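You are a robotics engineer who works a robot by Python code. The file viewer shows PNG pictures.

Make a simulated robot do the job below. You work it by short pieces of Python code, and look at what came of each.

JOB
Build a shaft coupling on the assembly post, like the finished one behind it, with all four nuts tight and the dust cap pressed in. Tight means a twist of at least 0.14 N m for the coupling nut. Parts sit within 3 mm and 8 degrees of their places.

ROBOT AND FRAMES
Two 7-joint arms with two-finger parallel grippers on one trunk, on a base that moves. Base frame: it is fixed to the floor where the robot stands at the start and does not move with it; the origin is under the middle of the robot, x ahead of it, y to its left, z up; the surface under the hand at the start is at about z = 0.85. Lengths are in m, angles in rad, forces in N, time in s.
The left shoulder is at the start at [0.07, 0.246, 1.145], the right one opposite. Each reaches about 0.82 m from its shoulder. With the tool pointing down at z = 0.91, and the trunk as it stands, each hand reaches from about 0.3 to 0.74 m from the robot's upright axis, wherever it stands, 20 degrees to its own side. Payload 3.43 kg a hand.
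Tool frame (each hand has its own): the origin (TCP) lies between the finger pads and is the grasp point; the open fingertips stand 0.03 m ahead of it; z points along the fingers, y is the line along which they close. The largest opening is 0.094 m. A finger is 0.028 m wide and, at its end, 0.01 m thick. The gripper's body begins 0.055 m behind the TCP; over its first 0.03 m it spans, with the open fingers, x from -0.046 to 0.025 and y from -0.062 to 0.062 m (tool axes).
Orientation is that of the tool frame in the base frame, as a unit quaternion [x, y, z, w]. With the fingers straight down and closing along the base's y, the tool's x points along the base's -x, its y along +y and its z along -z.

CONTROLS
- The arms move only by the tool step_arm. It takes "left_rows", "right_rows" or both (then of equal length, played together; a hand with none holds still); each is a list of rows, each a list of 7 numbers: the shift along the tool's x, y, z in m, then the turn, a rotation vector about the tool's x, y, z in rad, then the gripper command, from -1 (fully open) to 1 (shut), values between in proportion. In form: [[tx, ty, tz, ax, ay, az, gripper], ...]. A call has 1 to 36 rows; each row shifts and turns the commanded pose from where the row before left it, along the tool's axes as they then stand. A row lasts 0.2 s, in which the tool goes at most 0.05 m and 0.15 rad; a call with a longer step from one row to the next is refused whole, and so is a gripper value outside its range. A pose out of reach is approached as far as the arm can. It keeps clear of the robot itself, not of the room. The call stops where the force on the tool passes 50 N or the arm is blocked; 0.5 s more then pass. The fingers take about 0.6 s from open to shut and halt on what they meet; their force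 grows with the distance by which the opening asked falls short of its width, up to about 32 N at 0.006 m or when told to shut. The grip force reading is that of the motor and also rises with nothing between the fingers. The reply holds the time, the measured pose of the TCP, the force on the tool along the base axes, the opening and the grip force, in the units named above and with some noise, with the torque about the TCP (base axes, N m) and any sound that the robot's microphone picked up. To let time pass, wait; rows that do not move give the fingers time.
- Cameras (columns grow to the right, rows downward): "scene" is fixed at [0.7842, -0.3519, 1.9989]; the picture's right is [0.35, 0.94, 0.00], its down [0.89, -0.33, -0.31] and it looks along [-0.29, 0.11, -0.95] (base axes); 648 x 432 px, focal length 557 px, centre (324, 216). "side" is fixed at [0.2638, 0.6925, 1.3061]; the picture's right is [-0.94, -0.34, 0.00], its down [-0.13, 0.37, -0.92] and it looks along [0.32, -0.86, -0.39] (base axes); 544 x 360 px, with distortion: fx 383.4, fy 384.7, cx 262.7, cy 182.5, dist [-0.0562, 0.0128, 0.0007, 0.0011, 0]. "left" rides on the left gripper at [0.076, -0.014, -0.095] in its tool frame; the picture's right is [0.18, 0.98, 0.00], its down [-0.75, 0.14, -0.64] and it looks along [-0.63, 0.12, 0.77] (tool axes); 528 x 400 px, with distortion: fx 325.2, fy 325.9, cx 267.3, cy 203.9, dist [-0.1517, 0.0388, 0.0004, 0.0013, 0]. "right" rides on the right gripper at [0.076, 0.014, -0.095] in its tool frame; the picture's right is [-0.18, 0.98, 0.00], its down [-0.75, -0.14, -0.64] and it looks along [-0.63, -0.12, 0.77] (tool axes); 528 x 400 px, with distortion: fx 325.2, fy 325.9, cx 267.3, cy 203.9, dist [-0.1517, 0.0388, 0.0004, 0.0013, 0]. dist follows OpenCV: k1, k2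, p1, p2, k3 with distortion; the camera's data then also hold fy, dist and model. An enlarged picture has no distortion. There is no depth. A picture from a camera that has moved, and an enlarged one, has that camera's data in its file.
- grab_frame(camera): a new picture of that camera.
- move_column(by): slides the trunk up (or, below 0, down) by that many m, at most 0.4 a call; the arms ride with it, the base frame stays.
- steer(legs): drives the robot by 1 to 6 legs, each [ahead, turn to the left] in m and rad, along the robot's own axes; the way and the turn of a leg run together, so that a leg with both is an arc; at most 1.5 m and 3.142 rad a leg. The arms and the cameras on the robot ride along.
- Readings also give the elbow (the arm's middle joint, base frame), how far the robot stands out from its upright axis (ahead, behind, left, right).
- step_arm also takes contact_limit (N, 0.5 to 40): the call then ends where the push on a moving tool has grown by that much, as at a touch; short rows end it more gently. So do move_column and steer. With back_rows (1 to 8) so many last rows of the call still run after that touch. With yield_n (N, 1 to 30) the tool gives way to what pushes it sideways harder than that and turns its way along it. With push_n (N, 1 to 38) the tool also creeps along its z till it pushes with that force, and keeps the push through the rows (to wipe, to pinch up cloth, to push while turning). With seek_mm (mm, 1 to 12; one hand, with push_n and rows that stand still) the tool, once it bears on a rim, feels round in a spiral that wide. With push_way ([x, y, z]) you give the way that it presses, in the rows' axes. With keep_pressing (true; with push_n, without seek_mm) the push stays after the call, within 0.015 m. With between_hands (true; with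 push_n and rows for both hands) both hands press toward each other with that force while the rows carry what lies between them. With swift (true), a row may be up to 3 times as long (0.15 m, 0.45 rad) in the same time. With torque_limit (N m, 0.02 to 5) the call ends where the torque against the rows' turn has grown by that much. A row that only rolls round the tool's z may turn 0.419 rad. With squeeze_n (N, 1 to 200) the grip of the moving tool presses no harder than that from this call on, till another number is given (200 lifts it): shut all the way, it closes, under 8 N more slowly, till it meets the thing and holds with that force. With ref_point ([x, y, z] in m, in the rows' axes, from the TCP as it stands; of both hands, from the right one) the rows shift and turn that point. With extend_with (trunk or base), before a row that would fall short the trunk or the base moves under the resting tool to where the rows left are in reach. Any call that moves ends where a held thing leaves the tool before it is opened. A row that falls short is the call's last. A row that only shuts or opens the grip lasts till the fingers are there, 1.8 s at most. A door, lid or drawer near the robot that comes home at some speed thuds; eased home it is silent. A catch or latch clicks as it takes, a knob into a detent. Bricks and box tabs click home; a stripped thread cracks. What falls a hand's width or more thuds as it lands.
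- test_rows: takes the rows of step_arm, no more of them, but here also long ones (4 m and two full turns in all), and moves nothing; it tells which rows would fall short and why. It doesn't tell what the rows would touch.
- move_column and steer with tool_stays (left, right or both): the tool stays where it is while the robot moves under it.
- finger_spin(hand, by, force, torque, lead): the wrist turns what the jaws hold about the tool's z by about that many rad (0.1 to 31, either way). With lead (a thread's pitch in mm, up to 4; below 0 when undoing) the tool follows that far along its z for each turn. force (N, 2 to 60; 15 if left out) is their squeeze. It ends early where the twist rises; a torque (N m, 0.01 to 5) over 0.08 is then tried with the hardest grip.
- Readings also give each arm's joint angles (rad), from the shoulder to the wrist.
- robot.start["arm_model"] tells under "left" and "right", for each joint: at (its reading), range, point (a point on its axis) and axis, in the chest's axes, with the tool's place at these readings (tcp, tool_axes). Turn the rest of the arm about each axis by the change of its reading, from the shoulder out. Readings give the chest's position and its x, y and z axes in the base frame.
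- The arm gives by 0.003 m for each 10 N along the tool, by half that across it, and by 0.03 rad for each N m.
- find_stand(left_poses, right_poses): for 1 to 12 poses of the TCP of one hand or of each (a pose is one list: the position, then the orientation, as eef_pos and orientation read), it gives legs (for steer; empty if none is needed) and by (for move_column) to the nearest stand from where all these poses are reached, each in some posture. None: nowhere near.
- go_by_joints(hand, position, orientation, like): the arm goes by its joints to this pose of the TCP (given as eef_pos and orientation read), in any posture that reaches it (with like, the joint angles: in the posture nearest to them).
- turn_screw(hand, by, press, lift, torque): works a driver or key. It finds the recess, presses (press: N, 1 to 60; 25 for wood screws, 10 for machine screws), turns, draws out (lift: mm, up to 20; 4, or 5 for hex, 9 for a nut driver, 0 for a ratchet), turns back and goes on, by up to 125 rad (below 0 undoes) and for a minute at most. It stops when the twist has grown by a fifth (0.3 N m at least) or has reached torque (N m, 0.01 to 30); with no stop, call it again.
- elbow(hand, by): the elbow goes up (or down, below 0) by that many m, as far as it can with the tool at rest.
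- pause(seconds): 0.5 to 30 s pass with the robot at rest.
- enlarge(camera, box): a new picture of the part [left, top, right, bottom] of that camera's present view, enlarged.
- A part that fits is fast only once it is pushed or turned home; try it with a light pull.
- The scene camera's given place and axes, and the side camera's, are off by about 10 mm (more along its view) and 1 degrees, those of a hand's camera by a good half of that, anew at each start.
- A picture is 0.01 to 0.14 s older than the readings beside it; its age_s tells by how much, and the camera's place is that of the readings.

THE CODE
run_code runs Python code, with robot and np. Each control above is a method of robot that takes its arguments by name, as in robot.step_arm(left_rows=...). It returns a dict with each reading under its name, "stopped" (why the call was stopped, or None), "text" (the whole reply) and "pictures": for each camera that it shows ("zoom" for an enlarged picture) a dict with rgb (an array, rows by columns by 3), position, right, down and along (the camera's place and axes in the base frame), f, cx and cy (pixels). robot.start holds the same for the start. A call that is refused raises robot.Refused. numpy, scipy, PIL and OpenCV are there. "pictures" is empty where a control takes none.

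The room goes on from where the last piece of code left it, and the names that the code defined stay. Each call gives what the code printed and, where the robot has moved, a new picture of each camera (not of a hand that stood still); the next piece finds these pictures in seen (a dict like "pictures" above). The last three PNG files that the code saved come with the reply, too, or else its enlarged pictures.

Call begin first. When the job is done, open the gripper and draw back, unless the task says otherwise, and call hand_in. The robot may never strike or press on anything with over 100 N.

Request:
begin()

```text
The code runs in /workdir/runs/start0.
time_s: 0.0
left_eef_pos: [0.5355, -0.0157, 1.2077]
left_orientation: [0.001, 1.0, 0.0, 0.001]
left_force: [-0.5, 0.8, 0.2]
left_wrist_torque: [0.05, 0.0, -0.01]
left_finger_gap: 0.094
left_grip_force: 0.2
left_joint angles: [2.482, -0.206, 0.639, 0.866, 0.415, -1.986, 1.271]
left_elbow: [0.2587, 0.1698, 1.3502]
right_eef_pos: [0.3627, -0.3485, 1.2189]
right_orientation: [0.0, 1.0, 0.001, 0.0]
right_force: [-0.7, -0.6, -0.3]
right_wrist_torque: [-0.02, -0.05, 0.02]
right_finger_gap: 0.0938
right_grip_force: 0.1
right_joint angles: [2.737, 1.276, 1.084, 1.925, 0.232, -2.824, 1.967]
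right_elbow: [0.1246, -0.516, 1.2378]
trunk travel left (down, up): [-0.725, 0.115]
robot x, y, heading: [-0.0034, -0.0014, -0.003]
stands out: [0.591, 0.272, 0.31, 0.587]
chest position: [-0.0005, 0.0007, 1.1446]
chest axes: [[1.0, 0.0, -0.0001], [0.0, 1.0, 0.0002], [0.0001, -0.0002, 1.0]]
at 0 s; pictures: scene, right, left, side
```

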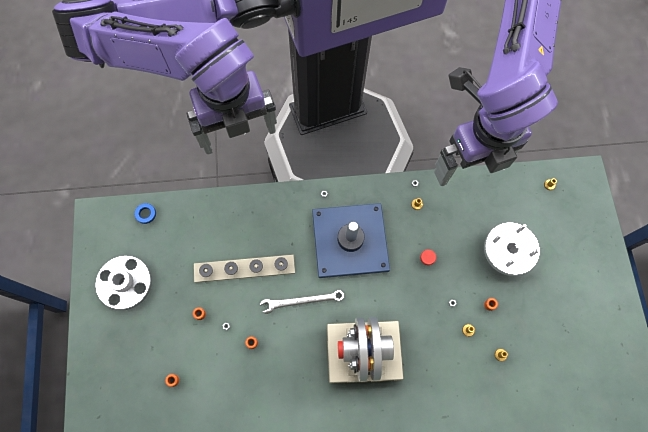

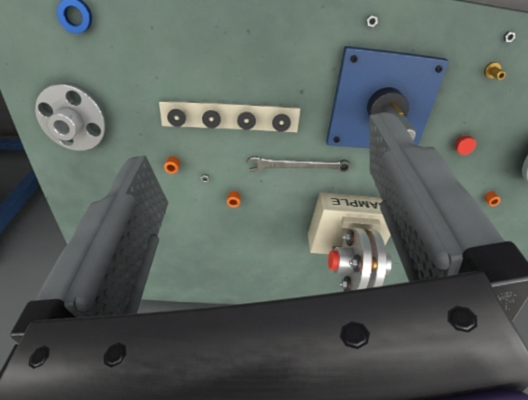

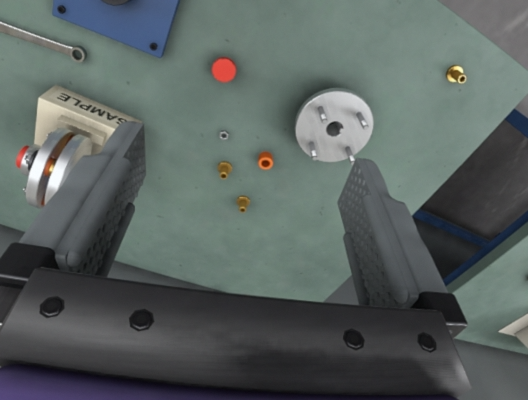

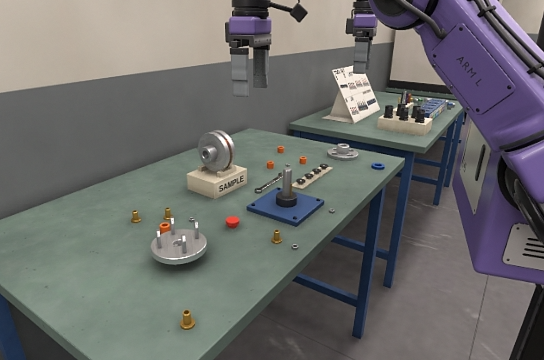

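```python
import numpy as np, cv2, json
from PIL import Image
print(robot.start.keys())
print(robot.start['arm_model'])
r=robot.enlarge(camera='scene',box=[310,300,420,400])
print(r['text'])
Image.fromarray(r['pictures']['zoom']['rgb']).save('a.png')
r=robot.enlarge(camera='side',box=[175,120,265,205])
Image.fromarray(r['pictures']['zoom']['rgb']).save('b.png')
r=robot.enlarge(camera='side',box=[120,195,260,290])
Image.fromarray(r['pictures']['zoom']['rgb']).save('c.png')
print({k:v for k,v in r['pictures']['zoom'].items() if k!='rgb'})
```

```text
dict_keys(['stopped', 'text', 'time_s', 'left_eef_pos', 'left_orientation', 'left_force', 'left_wrist_torque', 'left_finger_gap', 'left_grip_force', 'left_joint angles', 'left_elbow', 'right_eef_pos', 'right_orientation', 'right_force', 'right_wrist_torque', 'right_finger_gap', 'right_grip_force', 'right_joint angles', 'right_elbow', 'trunk travel left (down, up)', 'robot x, y, heading', 'stands out', 'chest position', 'chest axes', 'pictures', 'arm_model'])
{'left': {'at': [2.48116, -0.20525, 0.63966, 0.86586, 0.41469, -1.98653, 1.27077], 'range': [[-1.15192, 2.96706], [-0.40143, 2.56563], [-2.56563, 2.56563], [0.03491, 2.51327], [-2.86234, 2.86234], [-2.86234, 2.86234], [-3.00197, 3.00197]], 'point': [[0.0699, 0.1773, 0.0], [0.0699, 0.2465, 0.0], [0.122, 0.2288, 0.0672], [0.2603, 0.1702, 0.2065], [0.3503, 0.115, 0.2409], [0.5357, -0.0162, 0.253], [0.5357, -0.0162, 0.198]], 'axis': [[0.0, -1.0, 0.0002], [-0.7898, 0.0001, 0.6134], [-0.6005, 0.2037, -0.7732], [0.5717, 0.7854, -0.2371], [-0.8149, 0.5772, -0.0531], [-0.8275, -0.2558, 0.4998], [-0.0005, 0.0001, 1.0]], 'slides': [False, False, False, False, False, False, False], 'tcp': [0.5358, -0.0163, 0.063], 'tool_axes': [[-1.0, 0.0, -0.0005], [0.0, 1.0, -0.0001], [0.0005, -0.0001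, -1.0]]}, 'right': {'at': [2.73668, 1.27514, 1.08437, 1.92562, 0.23248, -2.82447, 1.96629], 'range': [[-1.15192, 2.96706], [-0.40143, 2.56563], [-2.56563, 2.56563], [0.03491, 2.51327], [-2.86234, 2.86234], [-2.86234, 2.86234], [-3.00197, 3.00197]], 'point': [[0.0699, -0.1768, 0.0001], [0.0699, -0.2461, 0.0001], [0.0798, -0.3291, 0.0234], [0.1257, -0.5154, 0.0953], [0.209, -0.4779, 0.1584], [0.3627, -0.3474, 0.2637], [0.3627, -0.3474, 0.2087]], 'axis': [[0.0, -1.0, 0.0002], [0.9192, -0.0001, -0.3939], [0.1147, -0.9566, 0.2679], [-0.6363, 0.1363, 0.7593], [0.6755, 0.5738, 0.4631], [0.7997, 0.3333, -0.4994], [0.0007, 0.0006, -1.0]], 'slides': [False, False, False, False, False, False, False], 'tcp': [0.3628, -0.3473, 0.0737], 'tool_axes': [[-1.0, 0.0008, -0.0007], [0.0008, 1.0, 0.0006], [0.0007, 0.0006, -1.0]]}}
4.32 times; it has an f, cx and cy of its own
{'position': array([0.2638, 0.6925, 1.3061]), 'right': array([-0.9395, -0.3425,  0.    ]), 'down': array([-0.1339,  0.3674, -0.9204]), 'along': array([ 0.3152, -0.8647, -0.391 ]), 'f': 1431.8, 'cx': 546.9, 'cy': -46.7, 'age_s': 0.105}
at 0 s; pictures: a.png, b.png, c.png
```

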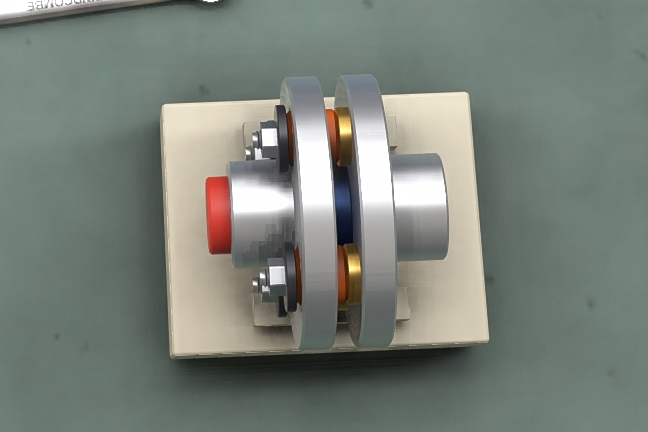

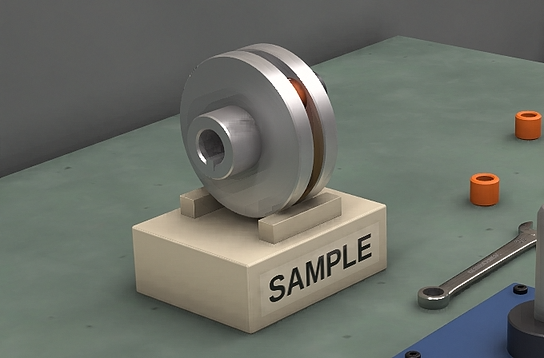

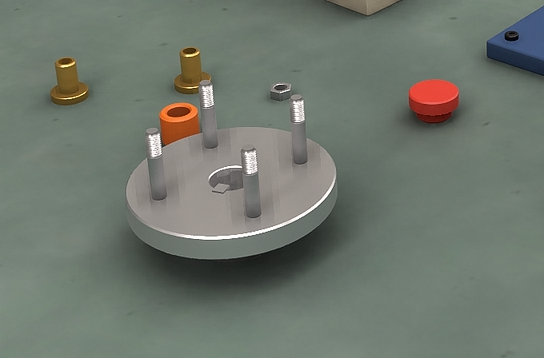

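```python
def zoom(cam,box,name=None):
    r=robot.enlarge(camera=cam,box=[int(b) for b in box])
    p=r['pictures']['zoom']
    if name: Image.fromarray(p['rgb']).save(name)
    return p
Z={}
Z['post_s']=zoom('side',[240,150,340,230],'a.png')
Z['post_sc']=zoom('scene',[295,190,415,285],'b.png')
Z['hub2_sc']=zoom('scene',[85,190,220,320],'c.png')
```

```text
at 0 s; pictures: a.png, b.png, c.png
```

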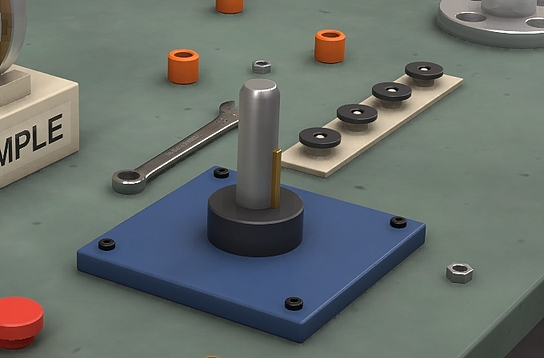

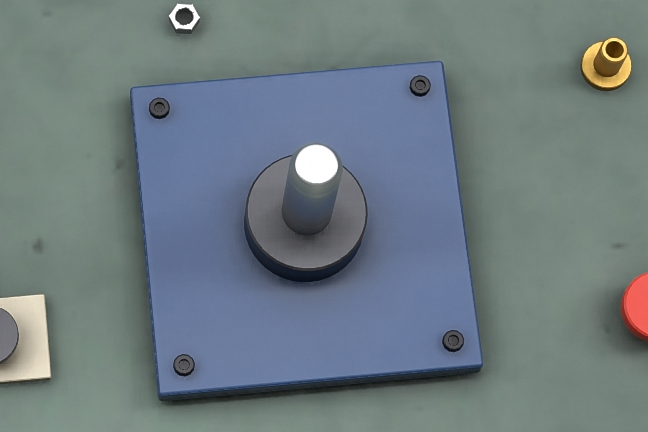

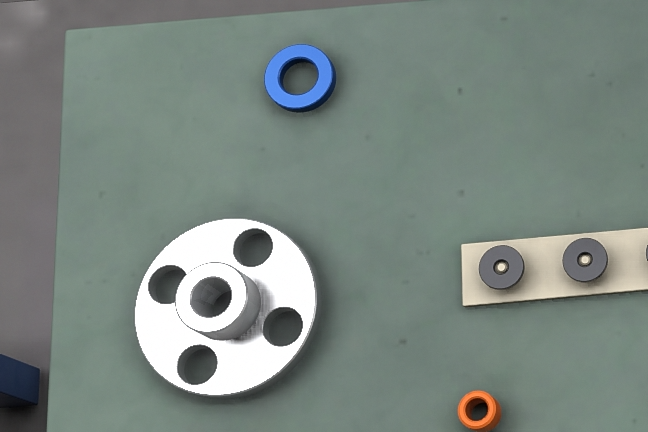

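```python
Z['hub1_sc']=zoom('scene',[440,210,560,320],'a.png')
Z['w_r']=zoom('right',[150,80,310,200],'b.png')
Z['s_r']=zoom('right',[300,185,410,300],'c.png')
```

```text
at 0 s; pictures: a.png, b.png, c.png
```

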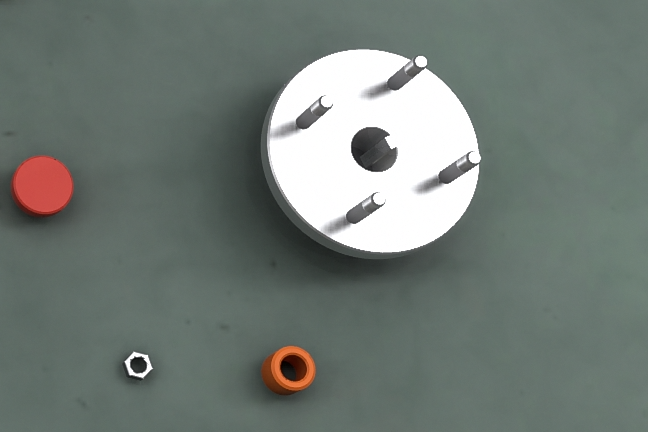

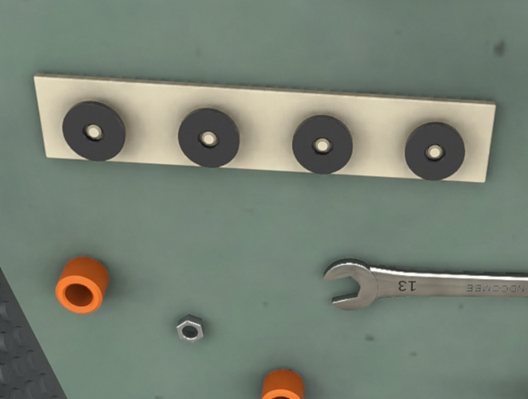

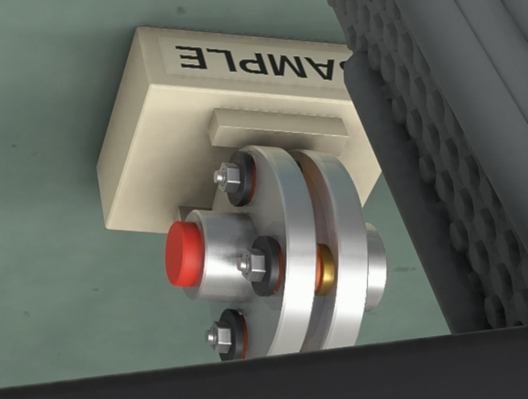

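```python
import time
from scipy.spatial.transform import Rotation as Rot
from scipy.optimize import least_squares
P0=robot.start['pictures']
for k,p in P0.items(): print(k,{a:b for a,b in p.items() if a!='rgb'})
def Kof(p):
    return np.array([[p['f'],0,p['cx']],[0,p.get('fy',p['f']),p['cy']],[0,0,1.]])
def Rc(p): return np.array([p['right'],p['down'],p['along']],float).T
def ray(p,uv):
    uv=np.array(uv,float).reshape(-1,1,2)
    d=np.array(p.get('dist',[0]*5),float) if p.get('dist') is not None else np.zeros(5)
    n=cv2.undistortPointsIter(uv,Kof(p),d,None,None,(cv2.TERM_CRITERIA_COUNT|cv2.TERM_CRITERIA_EPS,50,1e-10)).reshape(-1,2)
    v=np.c_[n,np.ones(len(n))]@Rc(p).T
    return v/np.linalg.norm(v,axis=1,keepdims=True)
def onz(p,uv,z):
    v=ray(p,uv);o=np.array(p['position'])
    t=(z-o[2])/v[:,2]
    out=o+v*t[:,None]
    return out[0] if len(out)==1 else out
def proj(p,X):
    X=np.array(X,float).reshape(-1,3)
    c=(X-np.array(p['position']))@Rc(p)
    d=np.array(p.get('dist',[0]*5),float) if p.get('dist') is not None else np.zeros(5)
    uv,_=cv2.projectPoints(c.reshape(-1,1,3),np.zeros(3),np.zeros(3),Kof(p),d)
    uv=uv.reshape(-1,2)
    return uv[0] if len(uv)==1 else uv
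np.set_printoptions(precision=4,suppress=True,linewidth=160)
S=P0['scene']
pts=dict(post=((351,238),.875),hub1=((513,248),.885),hub2=((123,282),.862),ring=((145,213),.858),cap=((429,257),.865),
 n1=((324,194),.855),n2=((415,183),.855),n3=((453,303),.855),n4=((226,326),.855),
 s1=((417,204),.853),s2=((550,185),.853),s3=((468,331),.853),s4=((501,356),.853),
 b1=((492,304),.868),b2=((199,313),.868),b3=((251,342),.868),b4=((172,380),.868),
 w1=((206,269),.865),w2=((231,268),.865),w3=((256,265),.865),w4=((281,263),.865),
 wr1=((265,305),.853),wr2=((339,295),.853),sample=((365,352),.88),
 c1=((75,199),.85),c2=((601,156),.85))
for k,(uv,z) in pts.items():
    X=onz(S,uv,z);print(k,X,'r',np.hypot(*X[:2]).round(3))
```

```text
scene {'position': array([ 0.7842, -0.3519,  1.9989]), 'right': array([0.3452, 0.9385, 0.    ]), 'down': array([ 0.8919, -0.328 , -0.3112]), 'along': array([-0.2921,  0.1074, -0.9503]), 'f': 556.7, 'cx': 324.0, 'cy': 216.0, 'age_s': 0.098}
right {'position': array([ 0.2855, -0.3343,  1.3116]), 'right': array([0.1831, 0.9831, 0.0017]), 'down': array([ 0.7534, -0.1415,  0.6422]), 'along': array([ 0.6316, -0.1163, -0.7665]), 'f': 325.2, 'cx': 267.3, 'cy': 203.9, 'fy': 325.9, 'dist': array([-0.1517,  0.0388,  0.0004,  0.0013,  0.    ]), 'model': 'radial', 'age_s': 0.114}
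left {'position': array([ 0.4616, -0.0315,  1.3023]), 'right': array([-1.844e-01,  9.828e-01,  8.000e-04]), 'down': array([0.7541, 0.141 , 0.6414]), 'along': array([ 0.6303,  0.1189, -0.7672]), 'f': 325.2, 'cx': 267.3, 'cy': 203.9, 'fy': 325.9, 'dist': array([-0.1517,  0.0388,  0.0004,  0.0013,  0.    ]), 'model': 'radial', 'age_s': 0.121}
side {'position': array([0.2638, 0.6925, 1.3061]), 'right': array([-0.9395, -0.3425,  0.    ]), 'down': array([-0.1339,  0.3674, -0.9204]), 'along': array([ 0.3152, -0.8647, -0.391 ]), 'f': 383.4, 'cx': 262.7, 'cy': 182.5, 'fy': 384.7, 'dist': array([-0.0562,  0.0128,  0.0007,  0.0011,  0.    ]), 'model': 'radial', 'age_s': 0.105}
post [ 0.5039 -0.1885  0.875 ] r 0.538
hub1 [0.642  0.1165 0.885 ] r 0.652
hub2 [ 0.426  -0.6632  0.862 ] r 0.788
ring [ 0.2936 -0.5835  0.858 ] r 0.653
cap [ 0.5963 -0.0487  0.865 ] r 0.598
n1 [ 0.385  -0.2051  0.855 ] r 0.436
n2 [ 0.43   -0.0079  0.855 ] r 0.43
n3 [ 0.7009 -0.0386  0.855 ] r 0.702
n4 [ 0.5845 -0.4905  0.855 ] r 0.763
s1 [ 0.4762 -0.0225  0.853 ] r 0.477
s2 [0.5366 0.2704 0.853 ] r 0.601
s3 [ 0.7632 -0.0329  0.853 ] r 0.764
s4 [0.8309 0.0083 0.853 ] r 0.831
b1 [0.7311 0.0314 0.868 ] r 0.732
b2 [ 0.543  -0.5326  0.868 ] r 0.761
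b3 [ 0.6341 -0.4515  0.868 ] r 0.778
b4 [ 0.65   -0.6183  0.868 ] r 0.897
w1 [ 0.4598 -0.4939  0.865 ] r 0.675
w2 [ 0.4757 -0.4445  0.865 ] r 0.651
w3 [ 0.4876 -0.3938  0.865 ] r 0.627
w4 [ 0.5015 -0.3435  0.865 ] r 0.608
wr1 [ 0.571  -0.4029  0.853 ] r 0.699
wr2 [ 0.6042 -0.2526  0.853 ] r 0.655
sample [ 0.731  -0.2468  0.88  ] r 0.772
c1 [ 0.2057 -0.7211  0.85  ] r 0.75
c2 [0.5129 0.4122 0.85  ] r 0.658
at 0 s; pictures: none, as the robot has not moved
```

```python
EST={k:onz(S,uv,z) for k,(uv,z) in pts.items()}
def Rdown(yaw):
    return Rot.from_euler('z',yaw)*Rot.from_quat([0,1,0,0])
def pose(X,yaw): return [float(x) for x in X]+[float(q) for q in Rdown(yaw).as_quat()]
y0=-0.265
L=[pose([*EST[k][:2],0.885],y0) for k in ['hub1','cap','n2','n3','s1','s2','s3','s4','b1']]+[pose([*EST['post'][:2],1.0],y0),pose([*EST['post'][:2],0.93],y0)]
Rr=[pose([*EST[k][:2],0.885],y0) for k in ['hub2','ring','n1','n4','b2','b3','b4','w1','w4']]+[pose([*EST['post'][:2],1.0],y0),pose([*EST['post'][:2],0.93],y0)]
r=robot.find_stand(left_poses=L,right_poses=Rr);print(r['text'])
zoom('side',[380,100,544,360],'a.png')
zoom('scene',[230,0,460,200],'b.png')
zoom('side',[205,0,315,105],'c.png')
```

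```text
legs: None
by: None
at 0 s; pictures: scene, side, a.png, b.png, c.png
```

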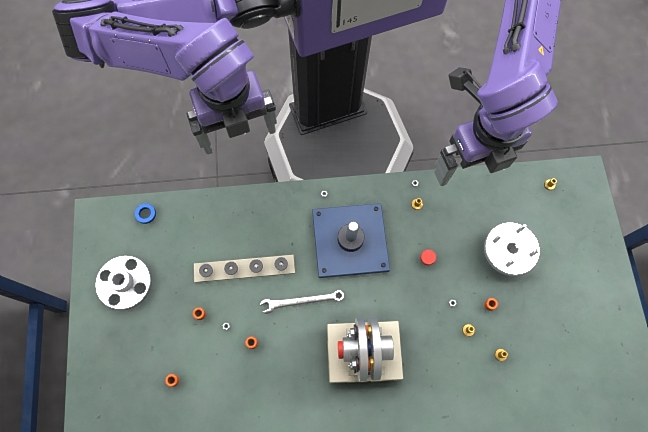

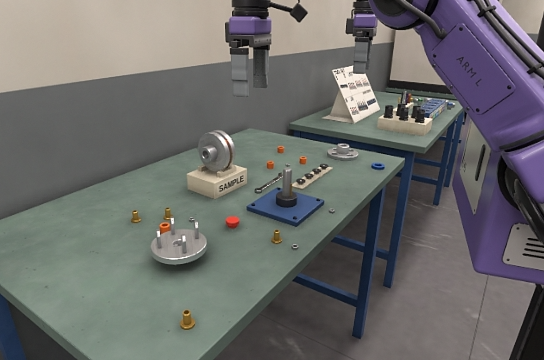

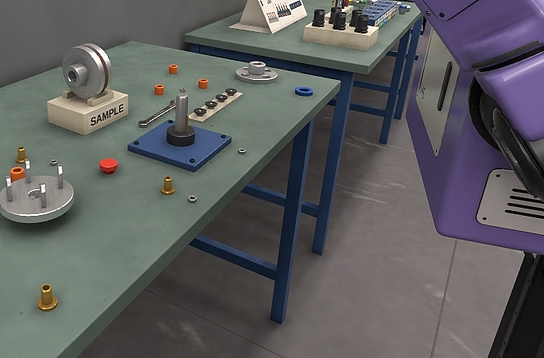

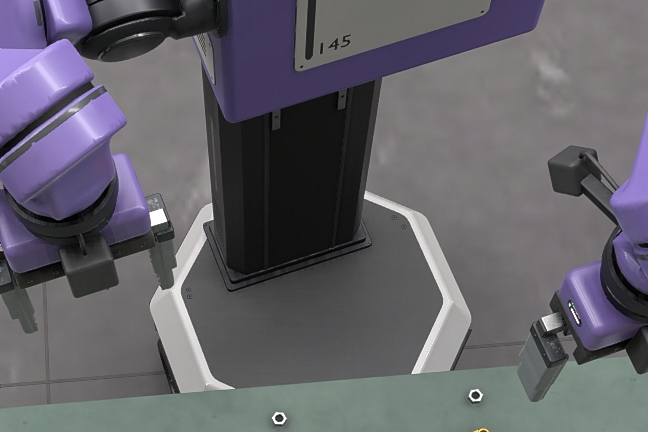

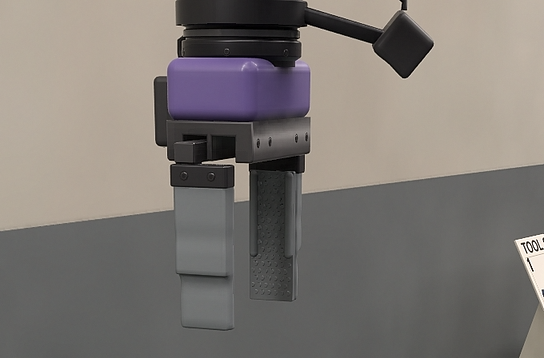

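```python
print(robot.find_stand(left_poses=L)['text'])
print(robot.find_stand(right_poses=Rr)['text'])
for k in ['hub1','cap','n1','n2','n3','s1','s2','s3','s4','b1','post']:
    r=robot.find_stand(left_poses=[pose([*EST[k][:2],0.885],y0)]);print('L',k,r.get('legs'),r.get('by'))
for k in ['hub2','ring','n1','n4','b2','b3','b4','w1','w4','post']:
    r=robot.find_stand(right_poses=[pose([*EST[k][:2],0.885],y0)]);print('R',k,r.get('legs'),r.get('by'))
```

```text
legs: [[0.225, 0.0], [0.0, -0.262]]
by: 0.1
legs: [[0.0, -0.785], [0.2121, 0.0], [0.0, 0.785]]
by: 0.1
L hub1 [[0.0, -0.785], [0.1061, 0.0], [0.0, 0.785]] 0.0
L cap [[0.15, 0.0]] 0.0
L n1 [[0.0, -1.571], [0.075, 0.0], [0.0, 1.571]] 0.0
L n2 [] 0.0
L n3 [[0.225, 0.0]] 0.0
L s1 [] 0.0
L s2 [] 0.0
L s3 [[0.0, -0.588], [0.2704, 0.0], [0.0, 0.588]] 0.0
L s4 [[0.0, -0.244], [0.3092, 0.0], [0.0, 0.244]] 0.0
L b1 [[0.225, 0.0]] 0.0
L post [[0.0, -1.107], [0.1677, 0.0], [0.0, 1.107]] 0.0
R hub2 [[0.0, -1.571], [0.075, 0.0], [0.0, 1.571]] 0.0
R ring [] 0.0
R n1 [] 0.0
R n4 [[0.0, -0.785], [0.1061, 0.0], [0.0, 0.785]] 0.0
R b2 [[0.075, 0.0]] 0.0
R b3 [[0.15, 0.0]] 0.0
R b4 [[0.0, -0.785], [0.2121, 0.0], [0.0, 0.785]] 0.0
R w1 [] 0.0
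R w4 [] 0.0
R post [] 0.0
at 0 s; pictures: scene, side
```

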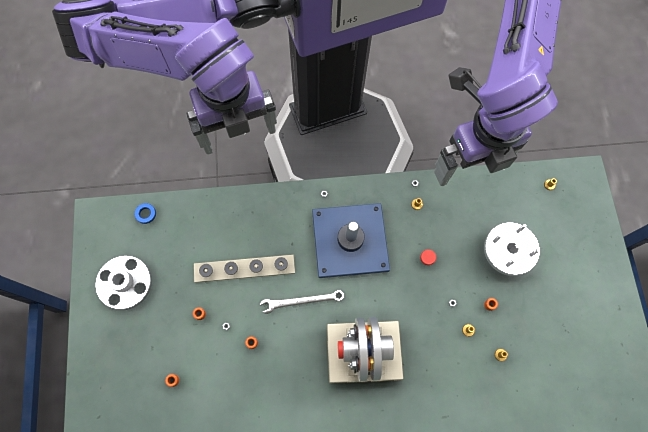

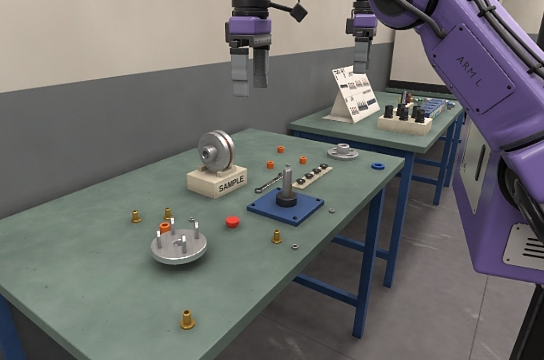

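```python
def tri(obs):
    A=np.zeros((3,3));b=np.zeros(3)
    for p,uv in obs:
        v=ray(p,uv)[0];M=np.eye(3)-np.outer(v,v);A+=M;b+=M@np.array(p['position'])
    X=np.linalg.solve(A,b)
    res=[np.linalg.norm(np.cross(ray(p,uv)[0],X-np.array(p['position']))) for p,uv in obs]
    return X,np.array(res)
print('torso corner',tri([(S,(443.6,13.9)),(P0['side'],(476,272))]))
AM=robot.start['arm_model']
def fk(h,q,allp=False):
    m=AM[h];T=np.eye(4);ps=[];ax=[]
    for i in range(7):
        a=np.array(m['axis'][i]);a=a/np.linalg.norm(a);p=np.array(m['point'][i])
        ps.append(T[:3,:3]@p+T[:3,3]);ax.append(T[:3,:3]@a)
        R=Rot.from_rotvec(a*(q[i]-m['at'][i])).as_matrix()
        Ti=np.eye(4);Ti[:3,:3]=R;Ti[:3,3]=p-R@p
        T=T@Ti
    X=T[:3,:3]@np.array(m['tcp'])+T[:3,3];R=T[:3,:3]@np.array(m['tool_axes']).T
    return (X,R,np.array(ps),np.array(ax)) if allp else (X,R)
def ik(h,X,R,q0=None,tries=1,margin=0.05,seed=0):
    rg=np.array(AM[h]['range']);lo=rg[:,0]+margin;hi=rg[:,1]-margin
    rng=np.random.default_rng(seed);sols=[]
    for t in range(tries):
        q=np.clip(np.array(q0 if q0 is not None else AM[h]['at'],float) if t==0 else rng.uniform(lo,hi),lo,hi)
        for it in range(80):
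            x,r,ps,ax=fk(h,q,True)
            e=np.r_[X-x,0.3*Rot.from_matrix(R@r.T).as_rotvec()]
            if np.linalg.norm(e)<2e-4: sols.append(q.copy());break
            J=np.r_[np.cross(ax,x-ps).T,0.3*ax.T]
            dq=J.T@np.linalg.solve(J@J.T+1e-4*np.eye(6),e)
            dq*=min(1,0.4/np.abs(dq).max())
            q=np.clip(q+dq,lo,hi)
    return sols
for h in ['left','right']:
    x,r,ps,ax=fk(h,AM[h]['at'],True)
    print(h,np.linalg.norm(ps[3]-ps[1]),np.linalg.norm(ps[5]-ps[3]),[np.degrees(np.arccos(ax[i]@ax[i+1])).round(1) for i in range(6)])
U=np.array([0.965,-0.262]);V=np.array([0.262,0.965])
for k,X in EST.items(): print(k,(X[:2]@U).round(3),(X[:2]@V).round(3))
```

```text
torso corner (array([0.1278, 0.1689, 0.9795]), array([0.0026, 0.0026]))
left 0.29106030303014524 0.33578619685746464 [np.float64(90.0), np.float64(90.0), np.float64(90.0), np.float64(90.0), np.float64(60.0), np.float64(60.0)]
right 0.29103121825673617 0.33578499073067575 [np.float64(90.0), np.float64(90.0), np.float64(90.0), np.float64(90.0), np.float64(60.0), np.float64(60.0)]
post 0.536 -0.05
hub1 0.589 0.281
hub2 0.585 -0.528
ring 0.436 -0.486
cap 0.588 0.109
n1 0.425 -0.097
n2 0.417 0.105
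n3 0.686 0.146
n4 0.693 -0.32
s1 0.465 0.103
s2 0.447 0.402
s3 0.745 0.168
s4 0.8 0.226
b1 0.697 0.222
b2 0.664 -0.372
b3 0.73 -0.27
b4 0.789 -0.426
w1 0.573 -0.356
w2 0.576 -0.304
w3 0.574 -0.252
w4 0.574 -0.2
wr1 0.657 -0.239
wr2 0.649 -0.086
sample 0.77 -0.047
c1 0.387 -0.642
c2 0.387 0.532
at 0 s; pictures: none, as the robot has not moved
```

```python
r=robot.steer(legs=[[0,-0.667],[0.179,0],[0,0.402]])
print(r['text'])
```

```text
time_s: 5.0
left_eef_pos: [0.6518, -0.2768, 1.208]
left_orientation: [0.139, 0.99, 0.0, 0.0]
left_force: [0.4, 1.1, -0.6]
left_wrist_torque: [-0.01, -0.01, 0.0]
left_finger_gap: 0.094
left_grip_force: 0.0
left_joint angles: [2.48, -0.206, 0.639, 0.862, 0.417, -1.99, 1.272]
left_elbow: [0.4355, -0.0216, 1.3509]
right_eef_pos: [0.3927, -0.5476, 1.2184]
right_orientation: [0.138, 0.99, 0.0, 0.0]
right_force: [0.6, -1.0, -0.4]
right_wrist_torque: [0.02, 0.03, -0.01]
right_finger_gap: 0.0938
right_grip_force: 0.0
right_joint angles: [2.742, 1.274, 1.079, 1.925, 0.232, -2.824, 1.963]
right_elbow: [0.1194, -0.6444, 1.2418]
trunk travel left (down, up): [-0.725, 0.115]
robot x, y, heading: [0.1405, -0.1147, -0.282]
stands out: [0.592, 0.272, 0.311, 0.587]
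chest position: [0.1414, -0.1129, 1.1449]
chest axes: [[0.9612, -0.2758, -0.0005], [0.2758, 0.9612, -0.0003], [0.0006, 0.0001, 1.0]]
at 5 s; pictures: scene, right, left, side
```

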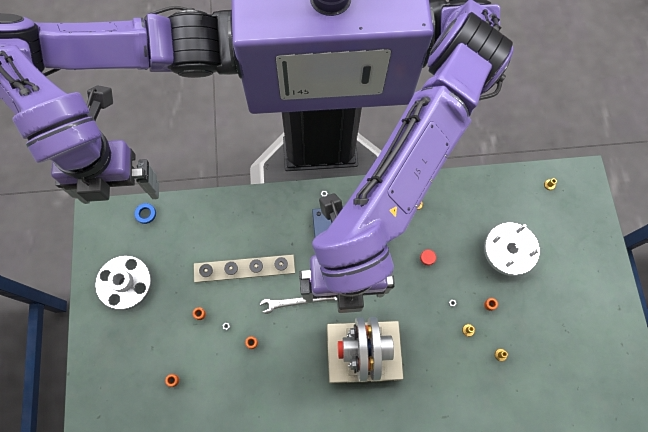

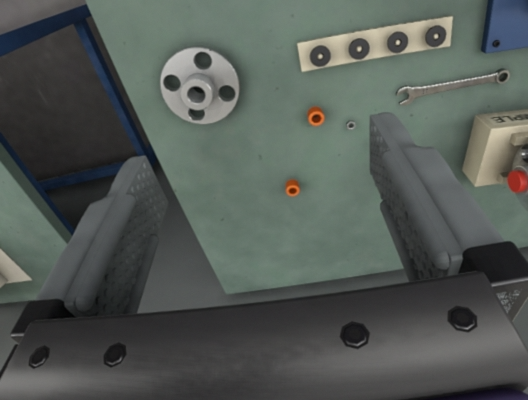

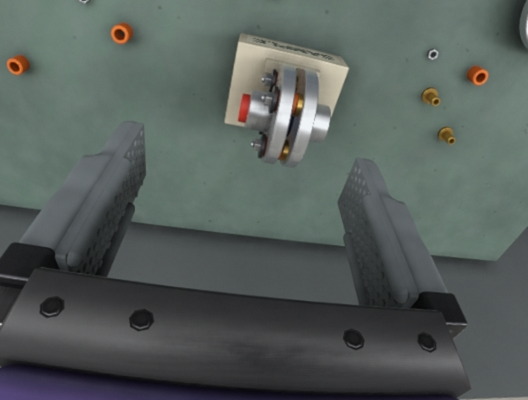

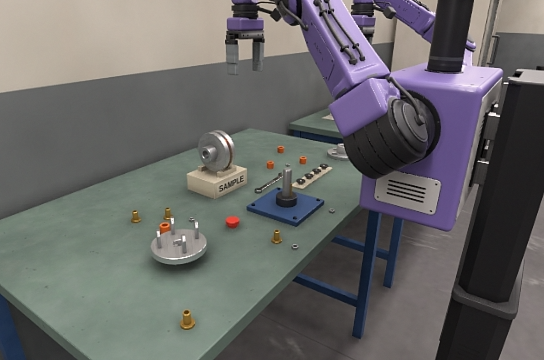

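```python
r=robot.grab_frame(camera='left');print(r['text']);print(r.keys())
rs=[robot.pause(seconds=0.5) for i in range(12)]
print(rs[0]['text'])
for k in ['left_eef_pos','left_orientation','left_force','left_wrist_torque','right_eef_pos','right_orientation','left_joint angles','robot x, y, heading','chest position']:
    a=np.array([x[k] for x in rs]);print(k,a.mean(0),a.std(0))
ps=[robot.grab_frame(camera='left')['pictures']['left'] for i in range(8)]
for k in ['position','along','right']:
    a=np.array([x[k] for x in ps]);print(k,a.mean(0),a.std(0))
```

```text
taken
dict_keys(['stopped', 'text', 'taken', 'pictures'])
time_s: 5.5
left_eef_pos: [0.6514, -0.2772, 1.2081]
left_orientation: [0.139, 0.99, 0.0, 0.0]
left_force: [-0.2, -0.8, -0.4]
left_mean force: [-0.02, 0.15, -0.12]
left_wrist_torque: [0.01, 0.03, -0.02]
left_finger_gap: 0.094
left_grip_force: 0.0
left_joint angles: [2.48, -0.208, 0.639, 0.862, 0.417, -1.99, 1.271]
left_elbow: [0.4355, -0.0216, 1.3509]
right_eef_pos: [0.3926, -0.5481, 1.2184]
right_orientation: [0.14, 0.99, 0.001, 0.0]
right_force: [-0.2, -0.8, 0.0]
right_mean force: [0.18, 0.03, 0.34]
right_wrist_torque: [0.02, -0.03, -0.01]
right_finger_gap: 0.0938
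right_grip_force: 0.0
right_joint angles: [2.74, 1.274, 1.08, 1.923, 0.23, -2.822, 1.963]
right_elbow: [0.1194, -0.6444, 1.2418]
trunk travel left (down, up): [-0.725, 0.115]
robot x, y, heading: [0.1405, -0.1147, -0.282]
stands out: [0.592, 0.272, 0.311, 0.587]
chest position: [0.1411, -0.1131, 1.1449]
chest axes: [[0.9612, -0.2759, -0.0003], [0.2759, 0.9612, 0.0], [0.0003, -0.0001, 1.0]]
left_eef_pos [ 0.6516 -0.2773  1.2073] [0.0001 0.     0.0002]
left_orientation [0.139 0.99  0.    0.   ] [0. 0. 0. 0.]
left_force [-0.3     0.0917  0.3083] [0.5164 0.5235 0.5377]
left_wrist_torque [ 0.005   0.0058 -0.0008] [0.0194 0.0193 0.0225]
right_eef_pos [ 0.3929 -0.5482  1.2193] [0.0002 0.0001 0.0005]
right_orientation [0.14  0.99  0.001 0.   ] [0. 0. 0. 0.]
left_joint angles [ 2.48   -0.2078  0.639   0.862   0.417  -1.99    1.271 ] [0.     0.0006 0.     0.     0.     0.     0.    ]
robot x, y, heading [ 0.1405 -0.1147 -0.282 ] [0. 0. 0.]
chest position [ 0.1409 -0.1133  1.1449] [0.0001 0.0001 0.    ]
position [ 0.5751 -0.2695  1.303 ] [0. 0. 0.]
along [ 0.6397 -0.0612 -0.7662] [0. 0. 0.]
right [0.0953 0.9955 0.    ] [0. 0. 0.]
at 11 s; pictures: scene, side
```

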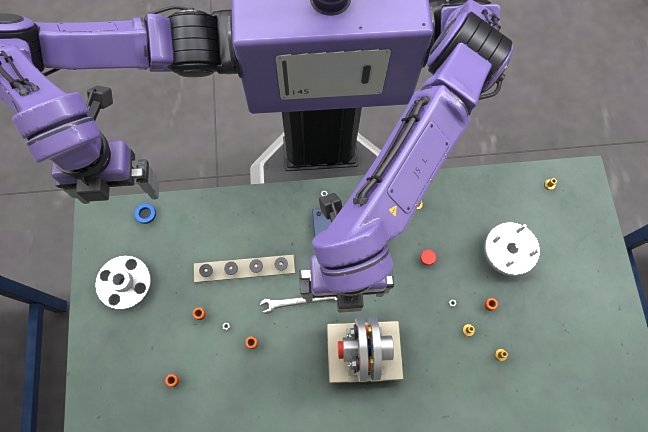

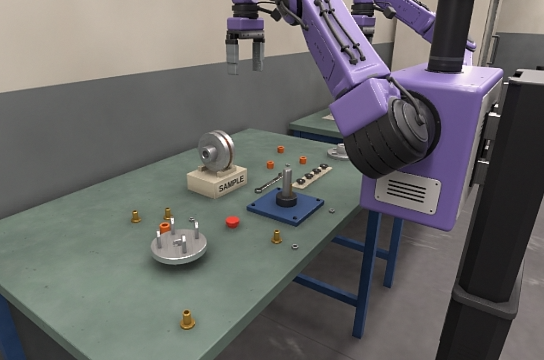

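```python
ST=rs[-1]
GR={'left':-1.0,'right':-1.0}
Y0=-0.265
def upd(r):
    global ST
    if 'left_eef_pos' in r: ST=r
    return r
def cur(h): return np.array(ST[h+'_eef_pos'],float),Rot.from_quat(ST[h+'_orientation'])
def yawof(R):
    y=R.as_matrix()[:,1];return np.arctan2(-y[0],y[1])
def g_of(gap): return float(np.clip(1-2*gap/0.094,-1,1))
def mkrows(X0,R0,X1,R1,g,step=0.03,astep=0.12,rv=None):
    if rv is None: rv=(R0.inv()*R1).as_rotvec()
    n=int(max(1,np.ceil(np.linalg.norm(X1-X0)/step-1e-9),np.ceil(np.linalg.norm(rv)/astep-1e-9)))
    rows=[]
    for i in range(n):
        Ri=R0*Rot.from_rotvec(rv*i/n)
        rows.append([*map(float,Ri.inv().apply((X1-X0)/n)),*map(float,rv/n),float(g)])
    return rows
def play(h,rows,**kw):
    for i in range(0,len(rows),36):
        r=upd(robot.step_arm(**{h+'_rows':rows[i:i+36]},**kw))
        if r['stopped']: print('STOPPED',h,r['stopped']);break
    return r
def move(h,X=None,yaw=None,R=None,g=None,step=0.03,astep=0.12,fix=0,**kw):
    X0,R0=cur(h)
    X1=X0.copy() if X is None else np.array([a if b is None else b for a,b in zip(X0,X)],float)
    R1=R if R is not None else (Rdown(yaw) if yaw is not None else Rdown(yawof(R0)))
    if g is not None: GR[h]=g
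    r=play(h,mkrows(X0,R0,X1,R1,GR[h],step,astep),**kw)
    for i in range(fix):
        if r['stopped']: break
        X0,R0=cur(h)
        if np.linalg.norm(X1-X0)<0.00025 and (R0.inv()*R1).magnitude()<0.004: break
        r=play(h,mkrows(X0,R0,X1,R1,GR[h],step,astep)+[[0]*6+[GR[h]]],**kw)
    X0,R0=cur(h)
    e=np.linalg.norm(X1-X0);a=(R0.inv()*R1).magnitude()
    if not r['stopped'] and (e>0.003 or a>0.03): print('OFF target',h,X1-X0,round(a,3),[l for l in r['text'].split('\n') if not l.startswith(('left_','right_','time','trunk t','robot x','stands','chest'))])
    return r
def show(h):
    X,R=cur(h)
    print(h,'X',X,'yaw',round(yawof(R),3),'zax',R.as_matrix()[:,2],'F',ST[h+'_force'],'T',ST[h+'_wrist_torque'],'gap',ST[h+'_finger_gap'],'gf',ST[h+'_grip_force'],'q',ST[h+'_joint angles'],'chestz',ST['chest position'][2])
def uvw(u,v,z): return np.r_[u*U+v*V,z]
def test(h,X,yaw=None,R=None):
    X0,R0=cur(h);R1=R if R is not None else Rdown(yaw)
    rows=mkrows(X0,R0,np.array(X,float),R1,GR[h],0.04,0.14)
    return robot.test_rows(**{h+'_rows':rows[:36]})
print(test('left',uvw(0.52,0.2,1.08),Y0)['text'])
print(test('right',uvw(0.52,-0.33,1.08),Y0)['text'])
r=move('left',uvw(0.52,0.2,1.2),Y0);show('left')
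r=move('left',uvw(0.52,0.2,1.08),Y0);show('left');print(uvw(0.52,0.2,1.08))
r=move('right',uvw(0.52,-0.33,1.08),Y0);show('right');print(uvw(0.52,-0.33,1.08))
print(r['pictures'].keys())
```

```text
every row is in reach
every row is in reach
left X [0.5541 0.0562 1.2006] yaw -0.267 zax [ 0.0059 -0.0008 -1.    ] F [0.1, 0.1, 0.6] T [0.0, 0.0, -0.03] gap 0.094 gf 0.1 q [2.902, 1.127, 0.883, 2.065, -0.023, -2.325, 1.712] chestz 1.1456
left X [0.5528 0.058  1.08  ] yaw -0.267 zax [-0.0057  0.0028 -1.    ] F [0.0, -0.1, -0.8] T [0.01, 0.0, -0.01] gap 0.094 gf 0.1 q [2.588, 1.351, 0.949, 2.311, -0.426, -2.138, 1.677] chestz 1.145
[0.5542 0.0568 1.08  ]
right X [ 0.4166 -0.455   1.0803] yaw -0.265 zax [-0.0017  0.0022 -1.    ] F [0.4, -0.9, 1.2] T [0.05, 0.02, -0.03] gap 0.0938 gf 0.1 q [2.269, 1.283, 1.262, 2.285, -0.449, -2.131, 1.721] chestz 1.1463
[ 0.4153 -0.4547  1.08  ]
dict_keys([])
at 18 s; pictures: scene, right, left, side
```

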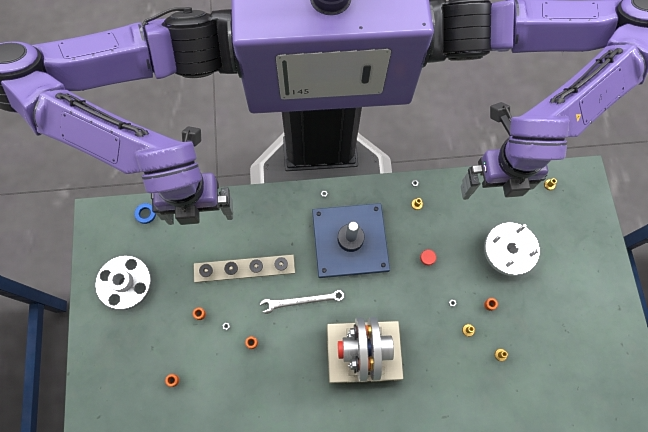

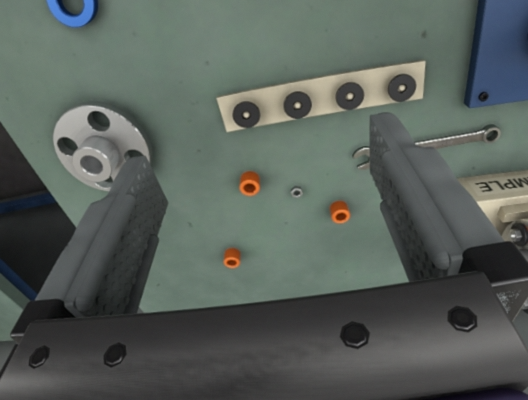

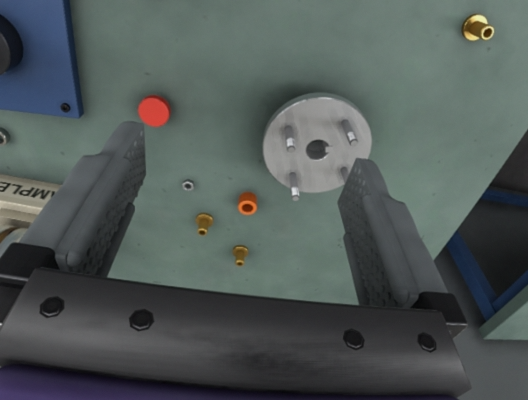

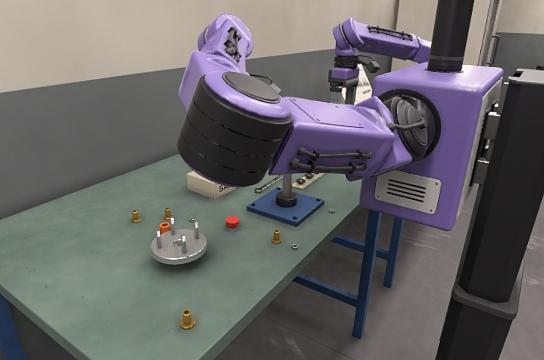

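```python
def snap(h,box=None):
    if box is None: p=robot.grab_frame(camera=h)['pictures'][h]
    else: p=robot.enlarge(camera=h,box=[int(round(b)) for b in box])['pictures']['zoom']
    p=dict(p);p['hand']=h
    if h in('left','right'): p['X'],p['R']=cur(h)
    return p
def settle(t=0.6): return upd(robot.pause(seconds=t))
def view(h):
    settle(0.8)
    v={'full':snap(h)}
    v['tiles']=[snap(h,b) for b in ([0,0,264,200],[264,0,528,200],[132,100,396,300])]
    return v
VL=[]
for (u,v,z,dy) in [(0.52,0.15,1.08,0),(0.55,0.12,1.0,0),(0.55,0.15,1.02,0.9),(0.55,0.18,1.02,-0.9),(0.57,0.18,1.08,-1.6),(0.58,0.15,1.02,-2.3),(0.58,0.14,1.02,-3.1),(0.56,0.14,1.1,-3.1)]:
    X0,R0=cur('left')
    r=move('left',uvw(u,v,z),Y0+dy)
    if r['stopped']: break
    VL.append(view('left'));show('left')
im=np.vstack([np.hstack([v['full']['rgb'] for v in VL[i:i+4]]) for i in (0,4)])
Image.fromarray(im).resize((1584,600)).save('a.png')
print({k:v for k,v in VL[0]['tiles'][0].items() if k!='rgb'})
```

```text
left X [0.5425 0.0063 1.0809] yaw -0.265 zax [ 0.  0. -1.] F [0.2, 0.7, 0.2] T [0.02, 0.01, 0.01] gap 0.094 gf 0.1 q [2.531, 1.168, 1.012, 2.306, -0.452, -1.957, 1.698] chestz 1.1417
left X [ 0.5609 -0.0272  0.9982] yaw -0.265 zax [ 0.  0. -1.] F [-0.2, 0.6, 0.1] T [-0.03, -0.01, 0.01] gap 0.094 gf 0.1 q [2.267, 1.04, 0.998, 2.281, -0.782, -1.67, 1.635] chestz 1.1445
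left X [0.572  0.0008 1.0213] yaw 0.637 zax [ 0.0013 -0.0038 -1.    ] F [0.0, -0.2, 0.0] T [0.02, 0.0, 0.01] gap 0.094 gf 0.2 q [2.471, 1.098, 0.836, 2.272, -0.707, -1.696, 2.433] chestz 1.1462
left X [0.5764 0.03   1.0196] yaw -1.16 zax [-0.0011 -0.0017 -1.    ] F [0.7, -0.9, -0.6] T [0.01, 0.02, -0.03] gap 0.094 gf 0.0 q [2.238, 1.276, 1.077, 2.283, -0.721, -1.902, 0.689] chestz 1.1465
left X [0.5977 0.0257 1.0809] yaw -1.867 zax [-0.0044 -0.0008 -1.    ] F [-0.3, 0.6, -0.5] T [-0.01, -0.01, 0.0] gap 0.094 gf 0.0 q [2.271, 1.19, 1.206, 2.135, -0.496, -2.08, 0.035] chestz 1.1441
left X [ 0.5992 -0.0086  1.02  ] yaw -2.563 zax [ 0.0052  0.0036 -1.    ] F [0.0, -0.4, 0.5] T [0.02, -0.01, 0.0] gap 0.094 gf 0.1 q [2.009, 1.124, 1.3, 2.166, -0.735, -1.918, -0.649] chestz 1.1444
left X [ 0.597  -0.0171  1.0188] yaw 2.917 zax [-0.002   0.0002 -1.    ] F [0.5, 0.0, -0.4] T [0.0, 0.03, -0.02] gap 0.094 gf 0.0 q [1.909, 1.107, 1.412, 2.157, -0.721, -1.965, -1.401] chestz 1.1437
left X [ 0.577  -0.0119  1.1006] yaw 2.917 zax [-0.002   0.0002 -1.    ] F [0.1, 0.0, -0.2] T [-0.02, 0.02, -0.01] gap 0.094 gf 0.0 q [2.108, 1.098, 1.45, 2.136, -0.414, -2.166, -1.272] chestz 1.1446
{'position': array([0.4652, 0.0139, 1.1745]), 'right': array([ 0.0805,  0.9967, -0.0008]), 'down': array([ 0.7623, -0.0611,  0.6444]), 'along': array([ 0.6422, -0.0524, -0.7648]), 'f': 556.0, 'cx': 533.5, 'cy': 405.6, 'age_s': 0.106, 'hand': 'left', 'X': array([0.5425, 0.0063, 1.0809]), 'R': Rotation.from_matrix(array([[-0.9651,  0.2618,  0.    ],
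                            [ 0.2618,  0.9651,  0.    ],
                            [ 0.    ,  0.    , -1.    ]]))}
at 39 s; pictures: scene, left, side, a.png
```

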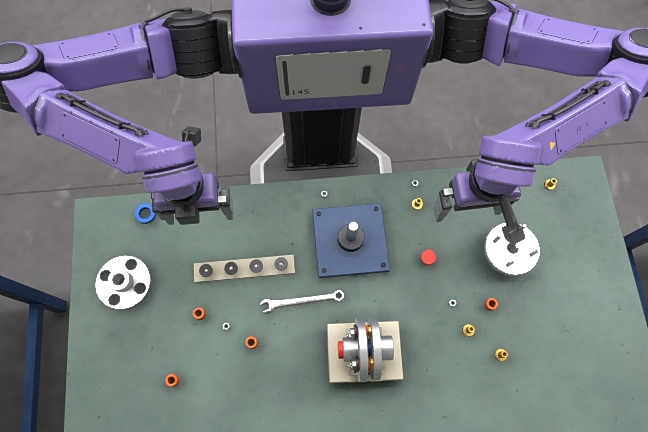

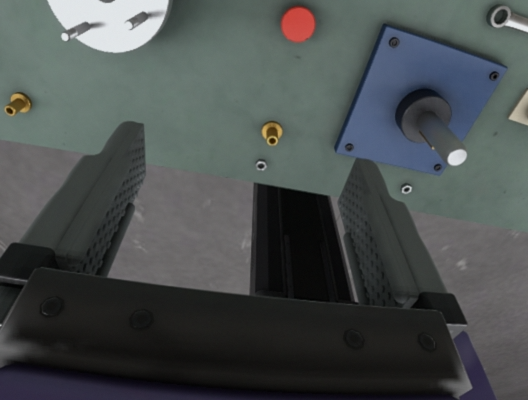

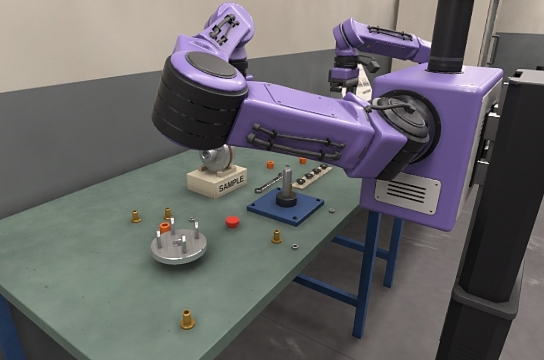

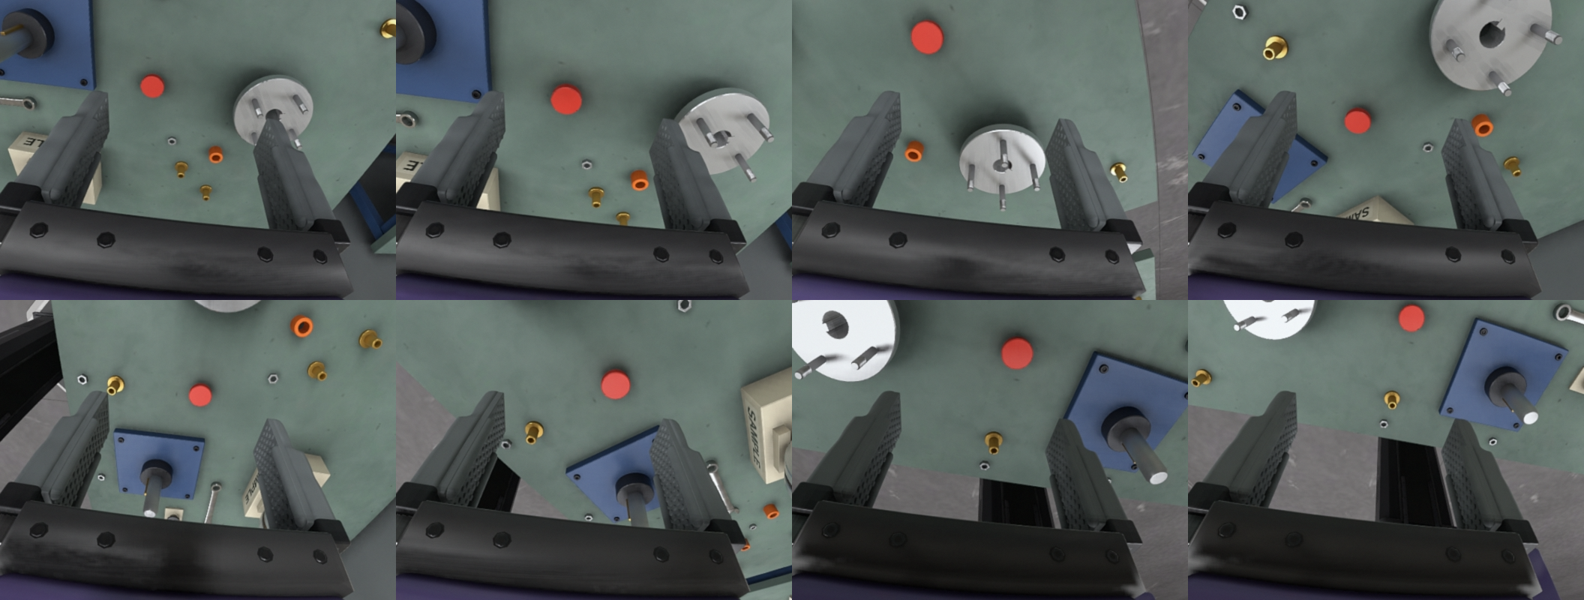

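```python
for v in VL:
    p=v['full'];R=p['R']
    t=R.inv().apply(np.array(p['position'])-p['X']);M=R.as_matrix().T@Rc(p)
    print(t*1000,np.degrees(Rot.from_matrix(M).as_rotvec()),' base-diff',(np.array(p['position'])-p['X']-R.apply([0.076,-0.014,-0.095]))*1000, np.array(v['tiles'][2]['position'])-np.array(p['position']))
for i in range(10):
    r=settle(1.0);p=snap('left')
    print(r['left_eef_pos'],r['left_orientation'],p['position'],p['along'],r['chest position'])
```

```text
[ 76.5942 -12.8985 -93.6   ] [-33.3483 -27.7656  75.9386]  base-diff [-0.2852  1.2186 -1.4   ] [0. 0. 0.]
[ 75.5522 -14.0665 -95.7   ] [-33.2716 -27.6457  75.8954]  base-diff [ 0.4148 -0.1814  0.7   ] [0. 0. 0.]
[ 75.3622 -14.5042 -94.8514] [-33.2608 -27.6708  76.0603]  base-diff [ 0.8128 -0.0269 -0.1475] [0. 0. 0.]
[ 75.2175 -12.8675 -95.2612] [-33.1655 -27.7247  75.9048]  base-diff [ 1.3509 -0.2654  0.2601] [0. 0. 0.]
[ 74.6617 -13.4279 -95.5986] [-33.25   -27.5937  76.0426]  base-diff [ 0.1586 -1.4466  0.599 ] [0. 0. 0.]
[ 76.644  -14.985  -94.2141] [-33.2363 -27.604   76.0352]  base-diff [ 0.0049  1.1797 -0.7816] [0. 0. 0.]
[ 77.0935 -15.0542 -95.4567] [-33.1956 -27.63    76.091 ]  base-diff [1.3016 0.7843 0.4543] [0. 0. 0.]
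[ 77.6342 -14.0489 -93.7576] [-33.1924 -27.6245  75.9635]  base-diff [ 1.6016 -0.3157 -1.2457] [0. 0. 0.]
[0.577, -0.0119, 1.1006] [0.994, -0.112, -0.001, 0.0] [ 0.656  -0.0155  1.1942] [-0.6427  0.0263 -0.7656] [0.1397, -0.1138, 1.1446]
[0.577, -0.0119, 1.1006] [0.994, -0.112, -0.001, 0.0] [ 0.656  -0.0155  1.1942] [-0.6427  0.0263 -0.7657] [0.1397, -0.1138, 1.1446]
[0.577, -0.0119, 1.1006] [0.994, -0.112, -0.001, 0.0] [ 0.656  -0.0155  1.1942] [-0.6427  0.0262 -0.7656] [0.1397, -0.1138, 1.1446]
[0.577, -0.0119, 1.1006] [0.994, -0.112, -0.001, 0.0] [ 0.656  -0.0155  1.1942] [-0.6427  0.0262 -0.7656] [0.1397, -0.1138, 1.1446]
[0.577, -0.0119, 1.1006] [0.994, -0.112, -0.001, 0.0] [ 0.656  -0.0155  1.1942] [-0.6427  0.0262 -0.7656] [0.1397, -0.1138, 1.1446]
[0.577, -0.0119, 1.1006] [0.994, -0.112, -0.001, 0.0] [ 0.656  -0.0155  1.1942] [-0.6427  0.0262 -0.7656] [0.1397, -0.1138, 1.1446]
[0.577, -0.0119, 1.1006] [0.994, -0.112, -0.001, 0.0] [ 0.656  -0.0155  1.1942] [-0.6427  0.0262 -0.7656] [0.1397, -0.1138, 1.1446]
[0.577, -0.0119, 1.1006] [0.994, -0.112, -0.001, 0.0] [ 0.656  -0.0155  1.1942] [-0.6427  0.0262 -0.7657] [0.1397, -0.1138, 1.1446]
[0.577, -0.0119, 1.1006] [0.994, -0.112, -0.001, 0.0] [ 0.656  -0.0155  1.1942] [-0.6427  0.0263 -0.7657] [0.1397, -0.1138, 1.1446]
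[0.577, -0.0119, 1.1006] [0.994, -0.112, -0.001, 0.0] [ 0.656  -0.0155  1.1942] [-0.6427  0.0262 -0.7657] [0.1397, -0.1138, 1.1446]
at 49 s; pictures: scene, side
```

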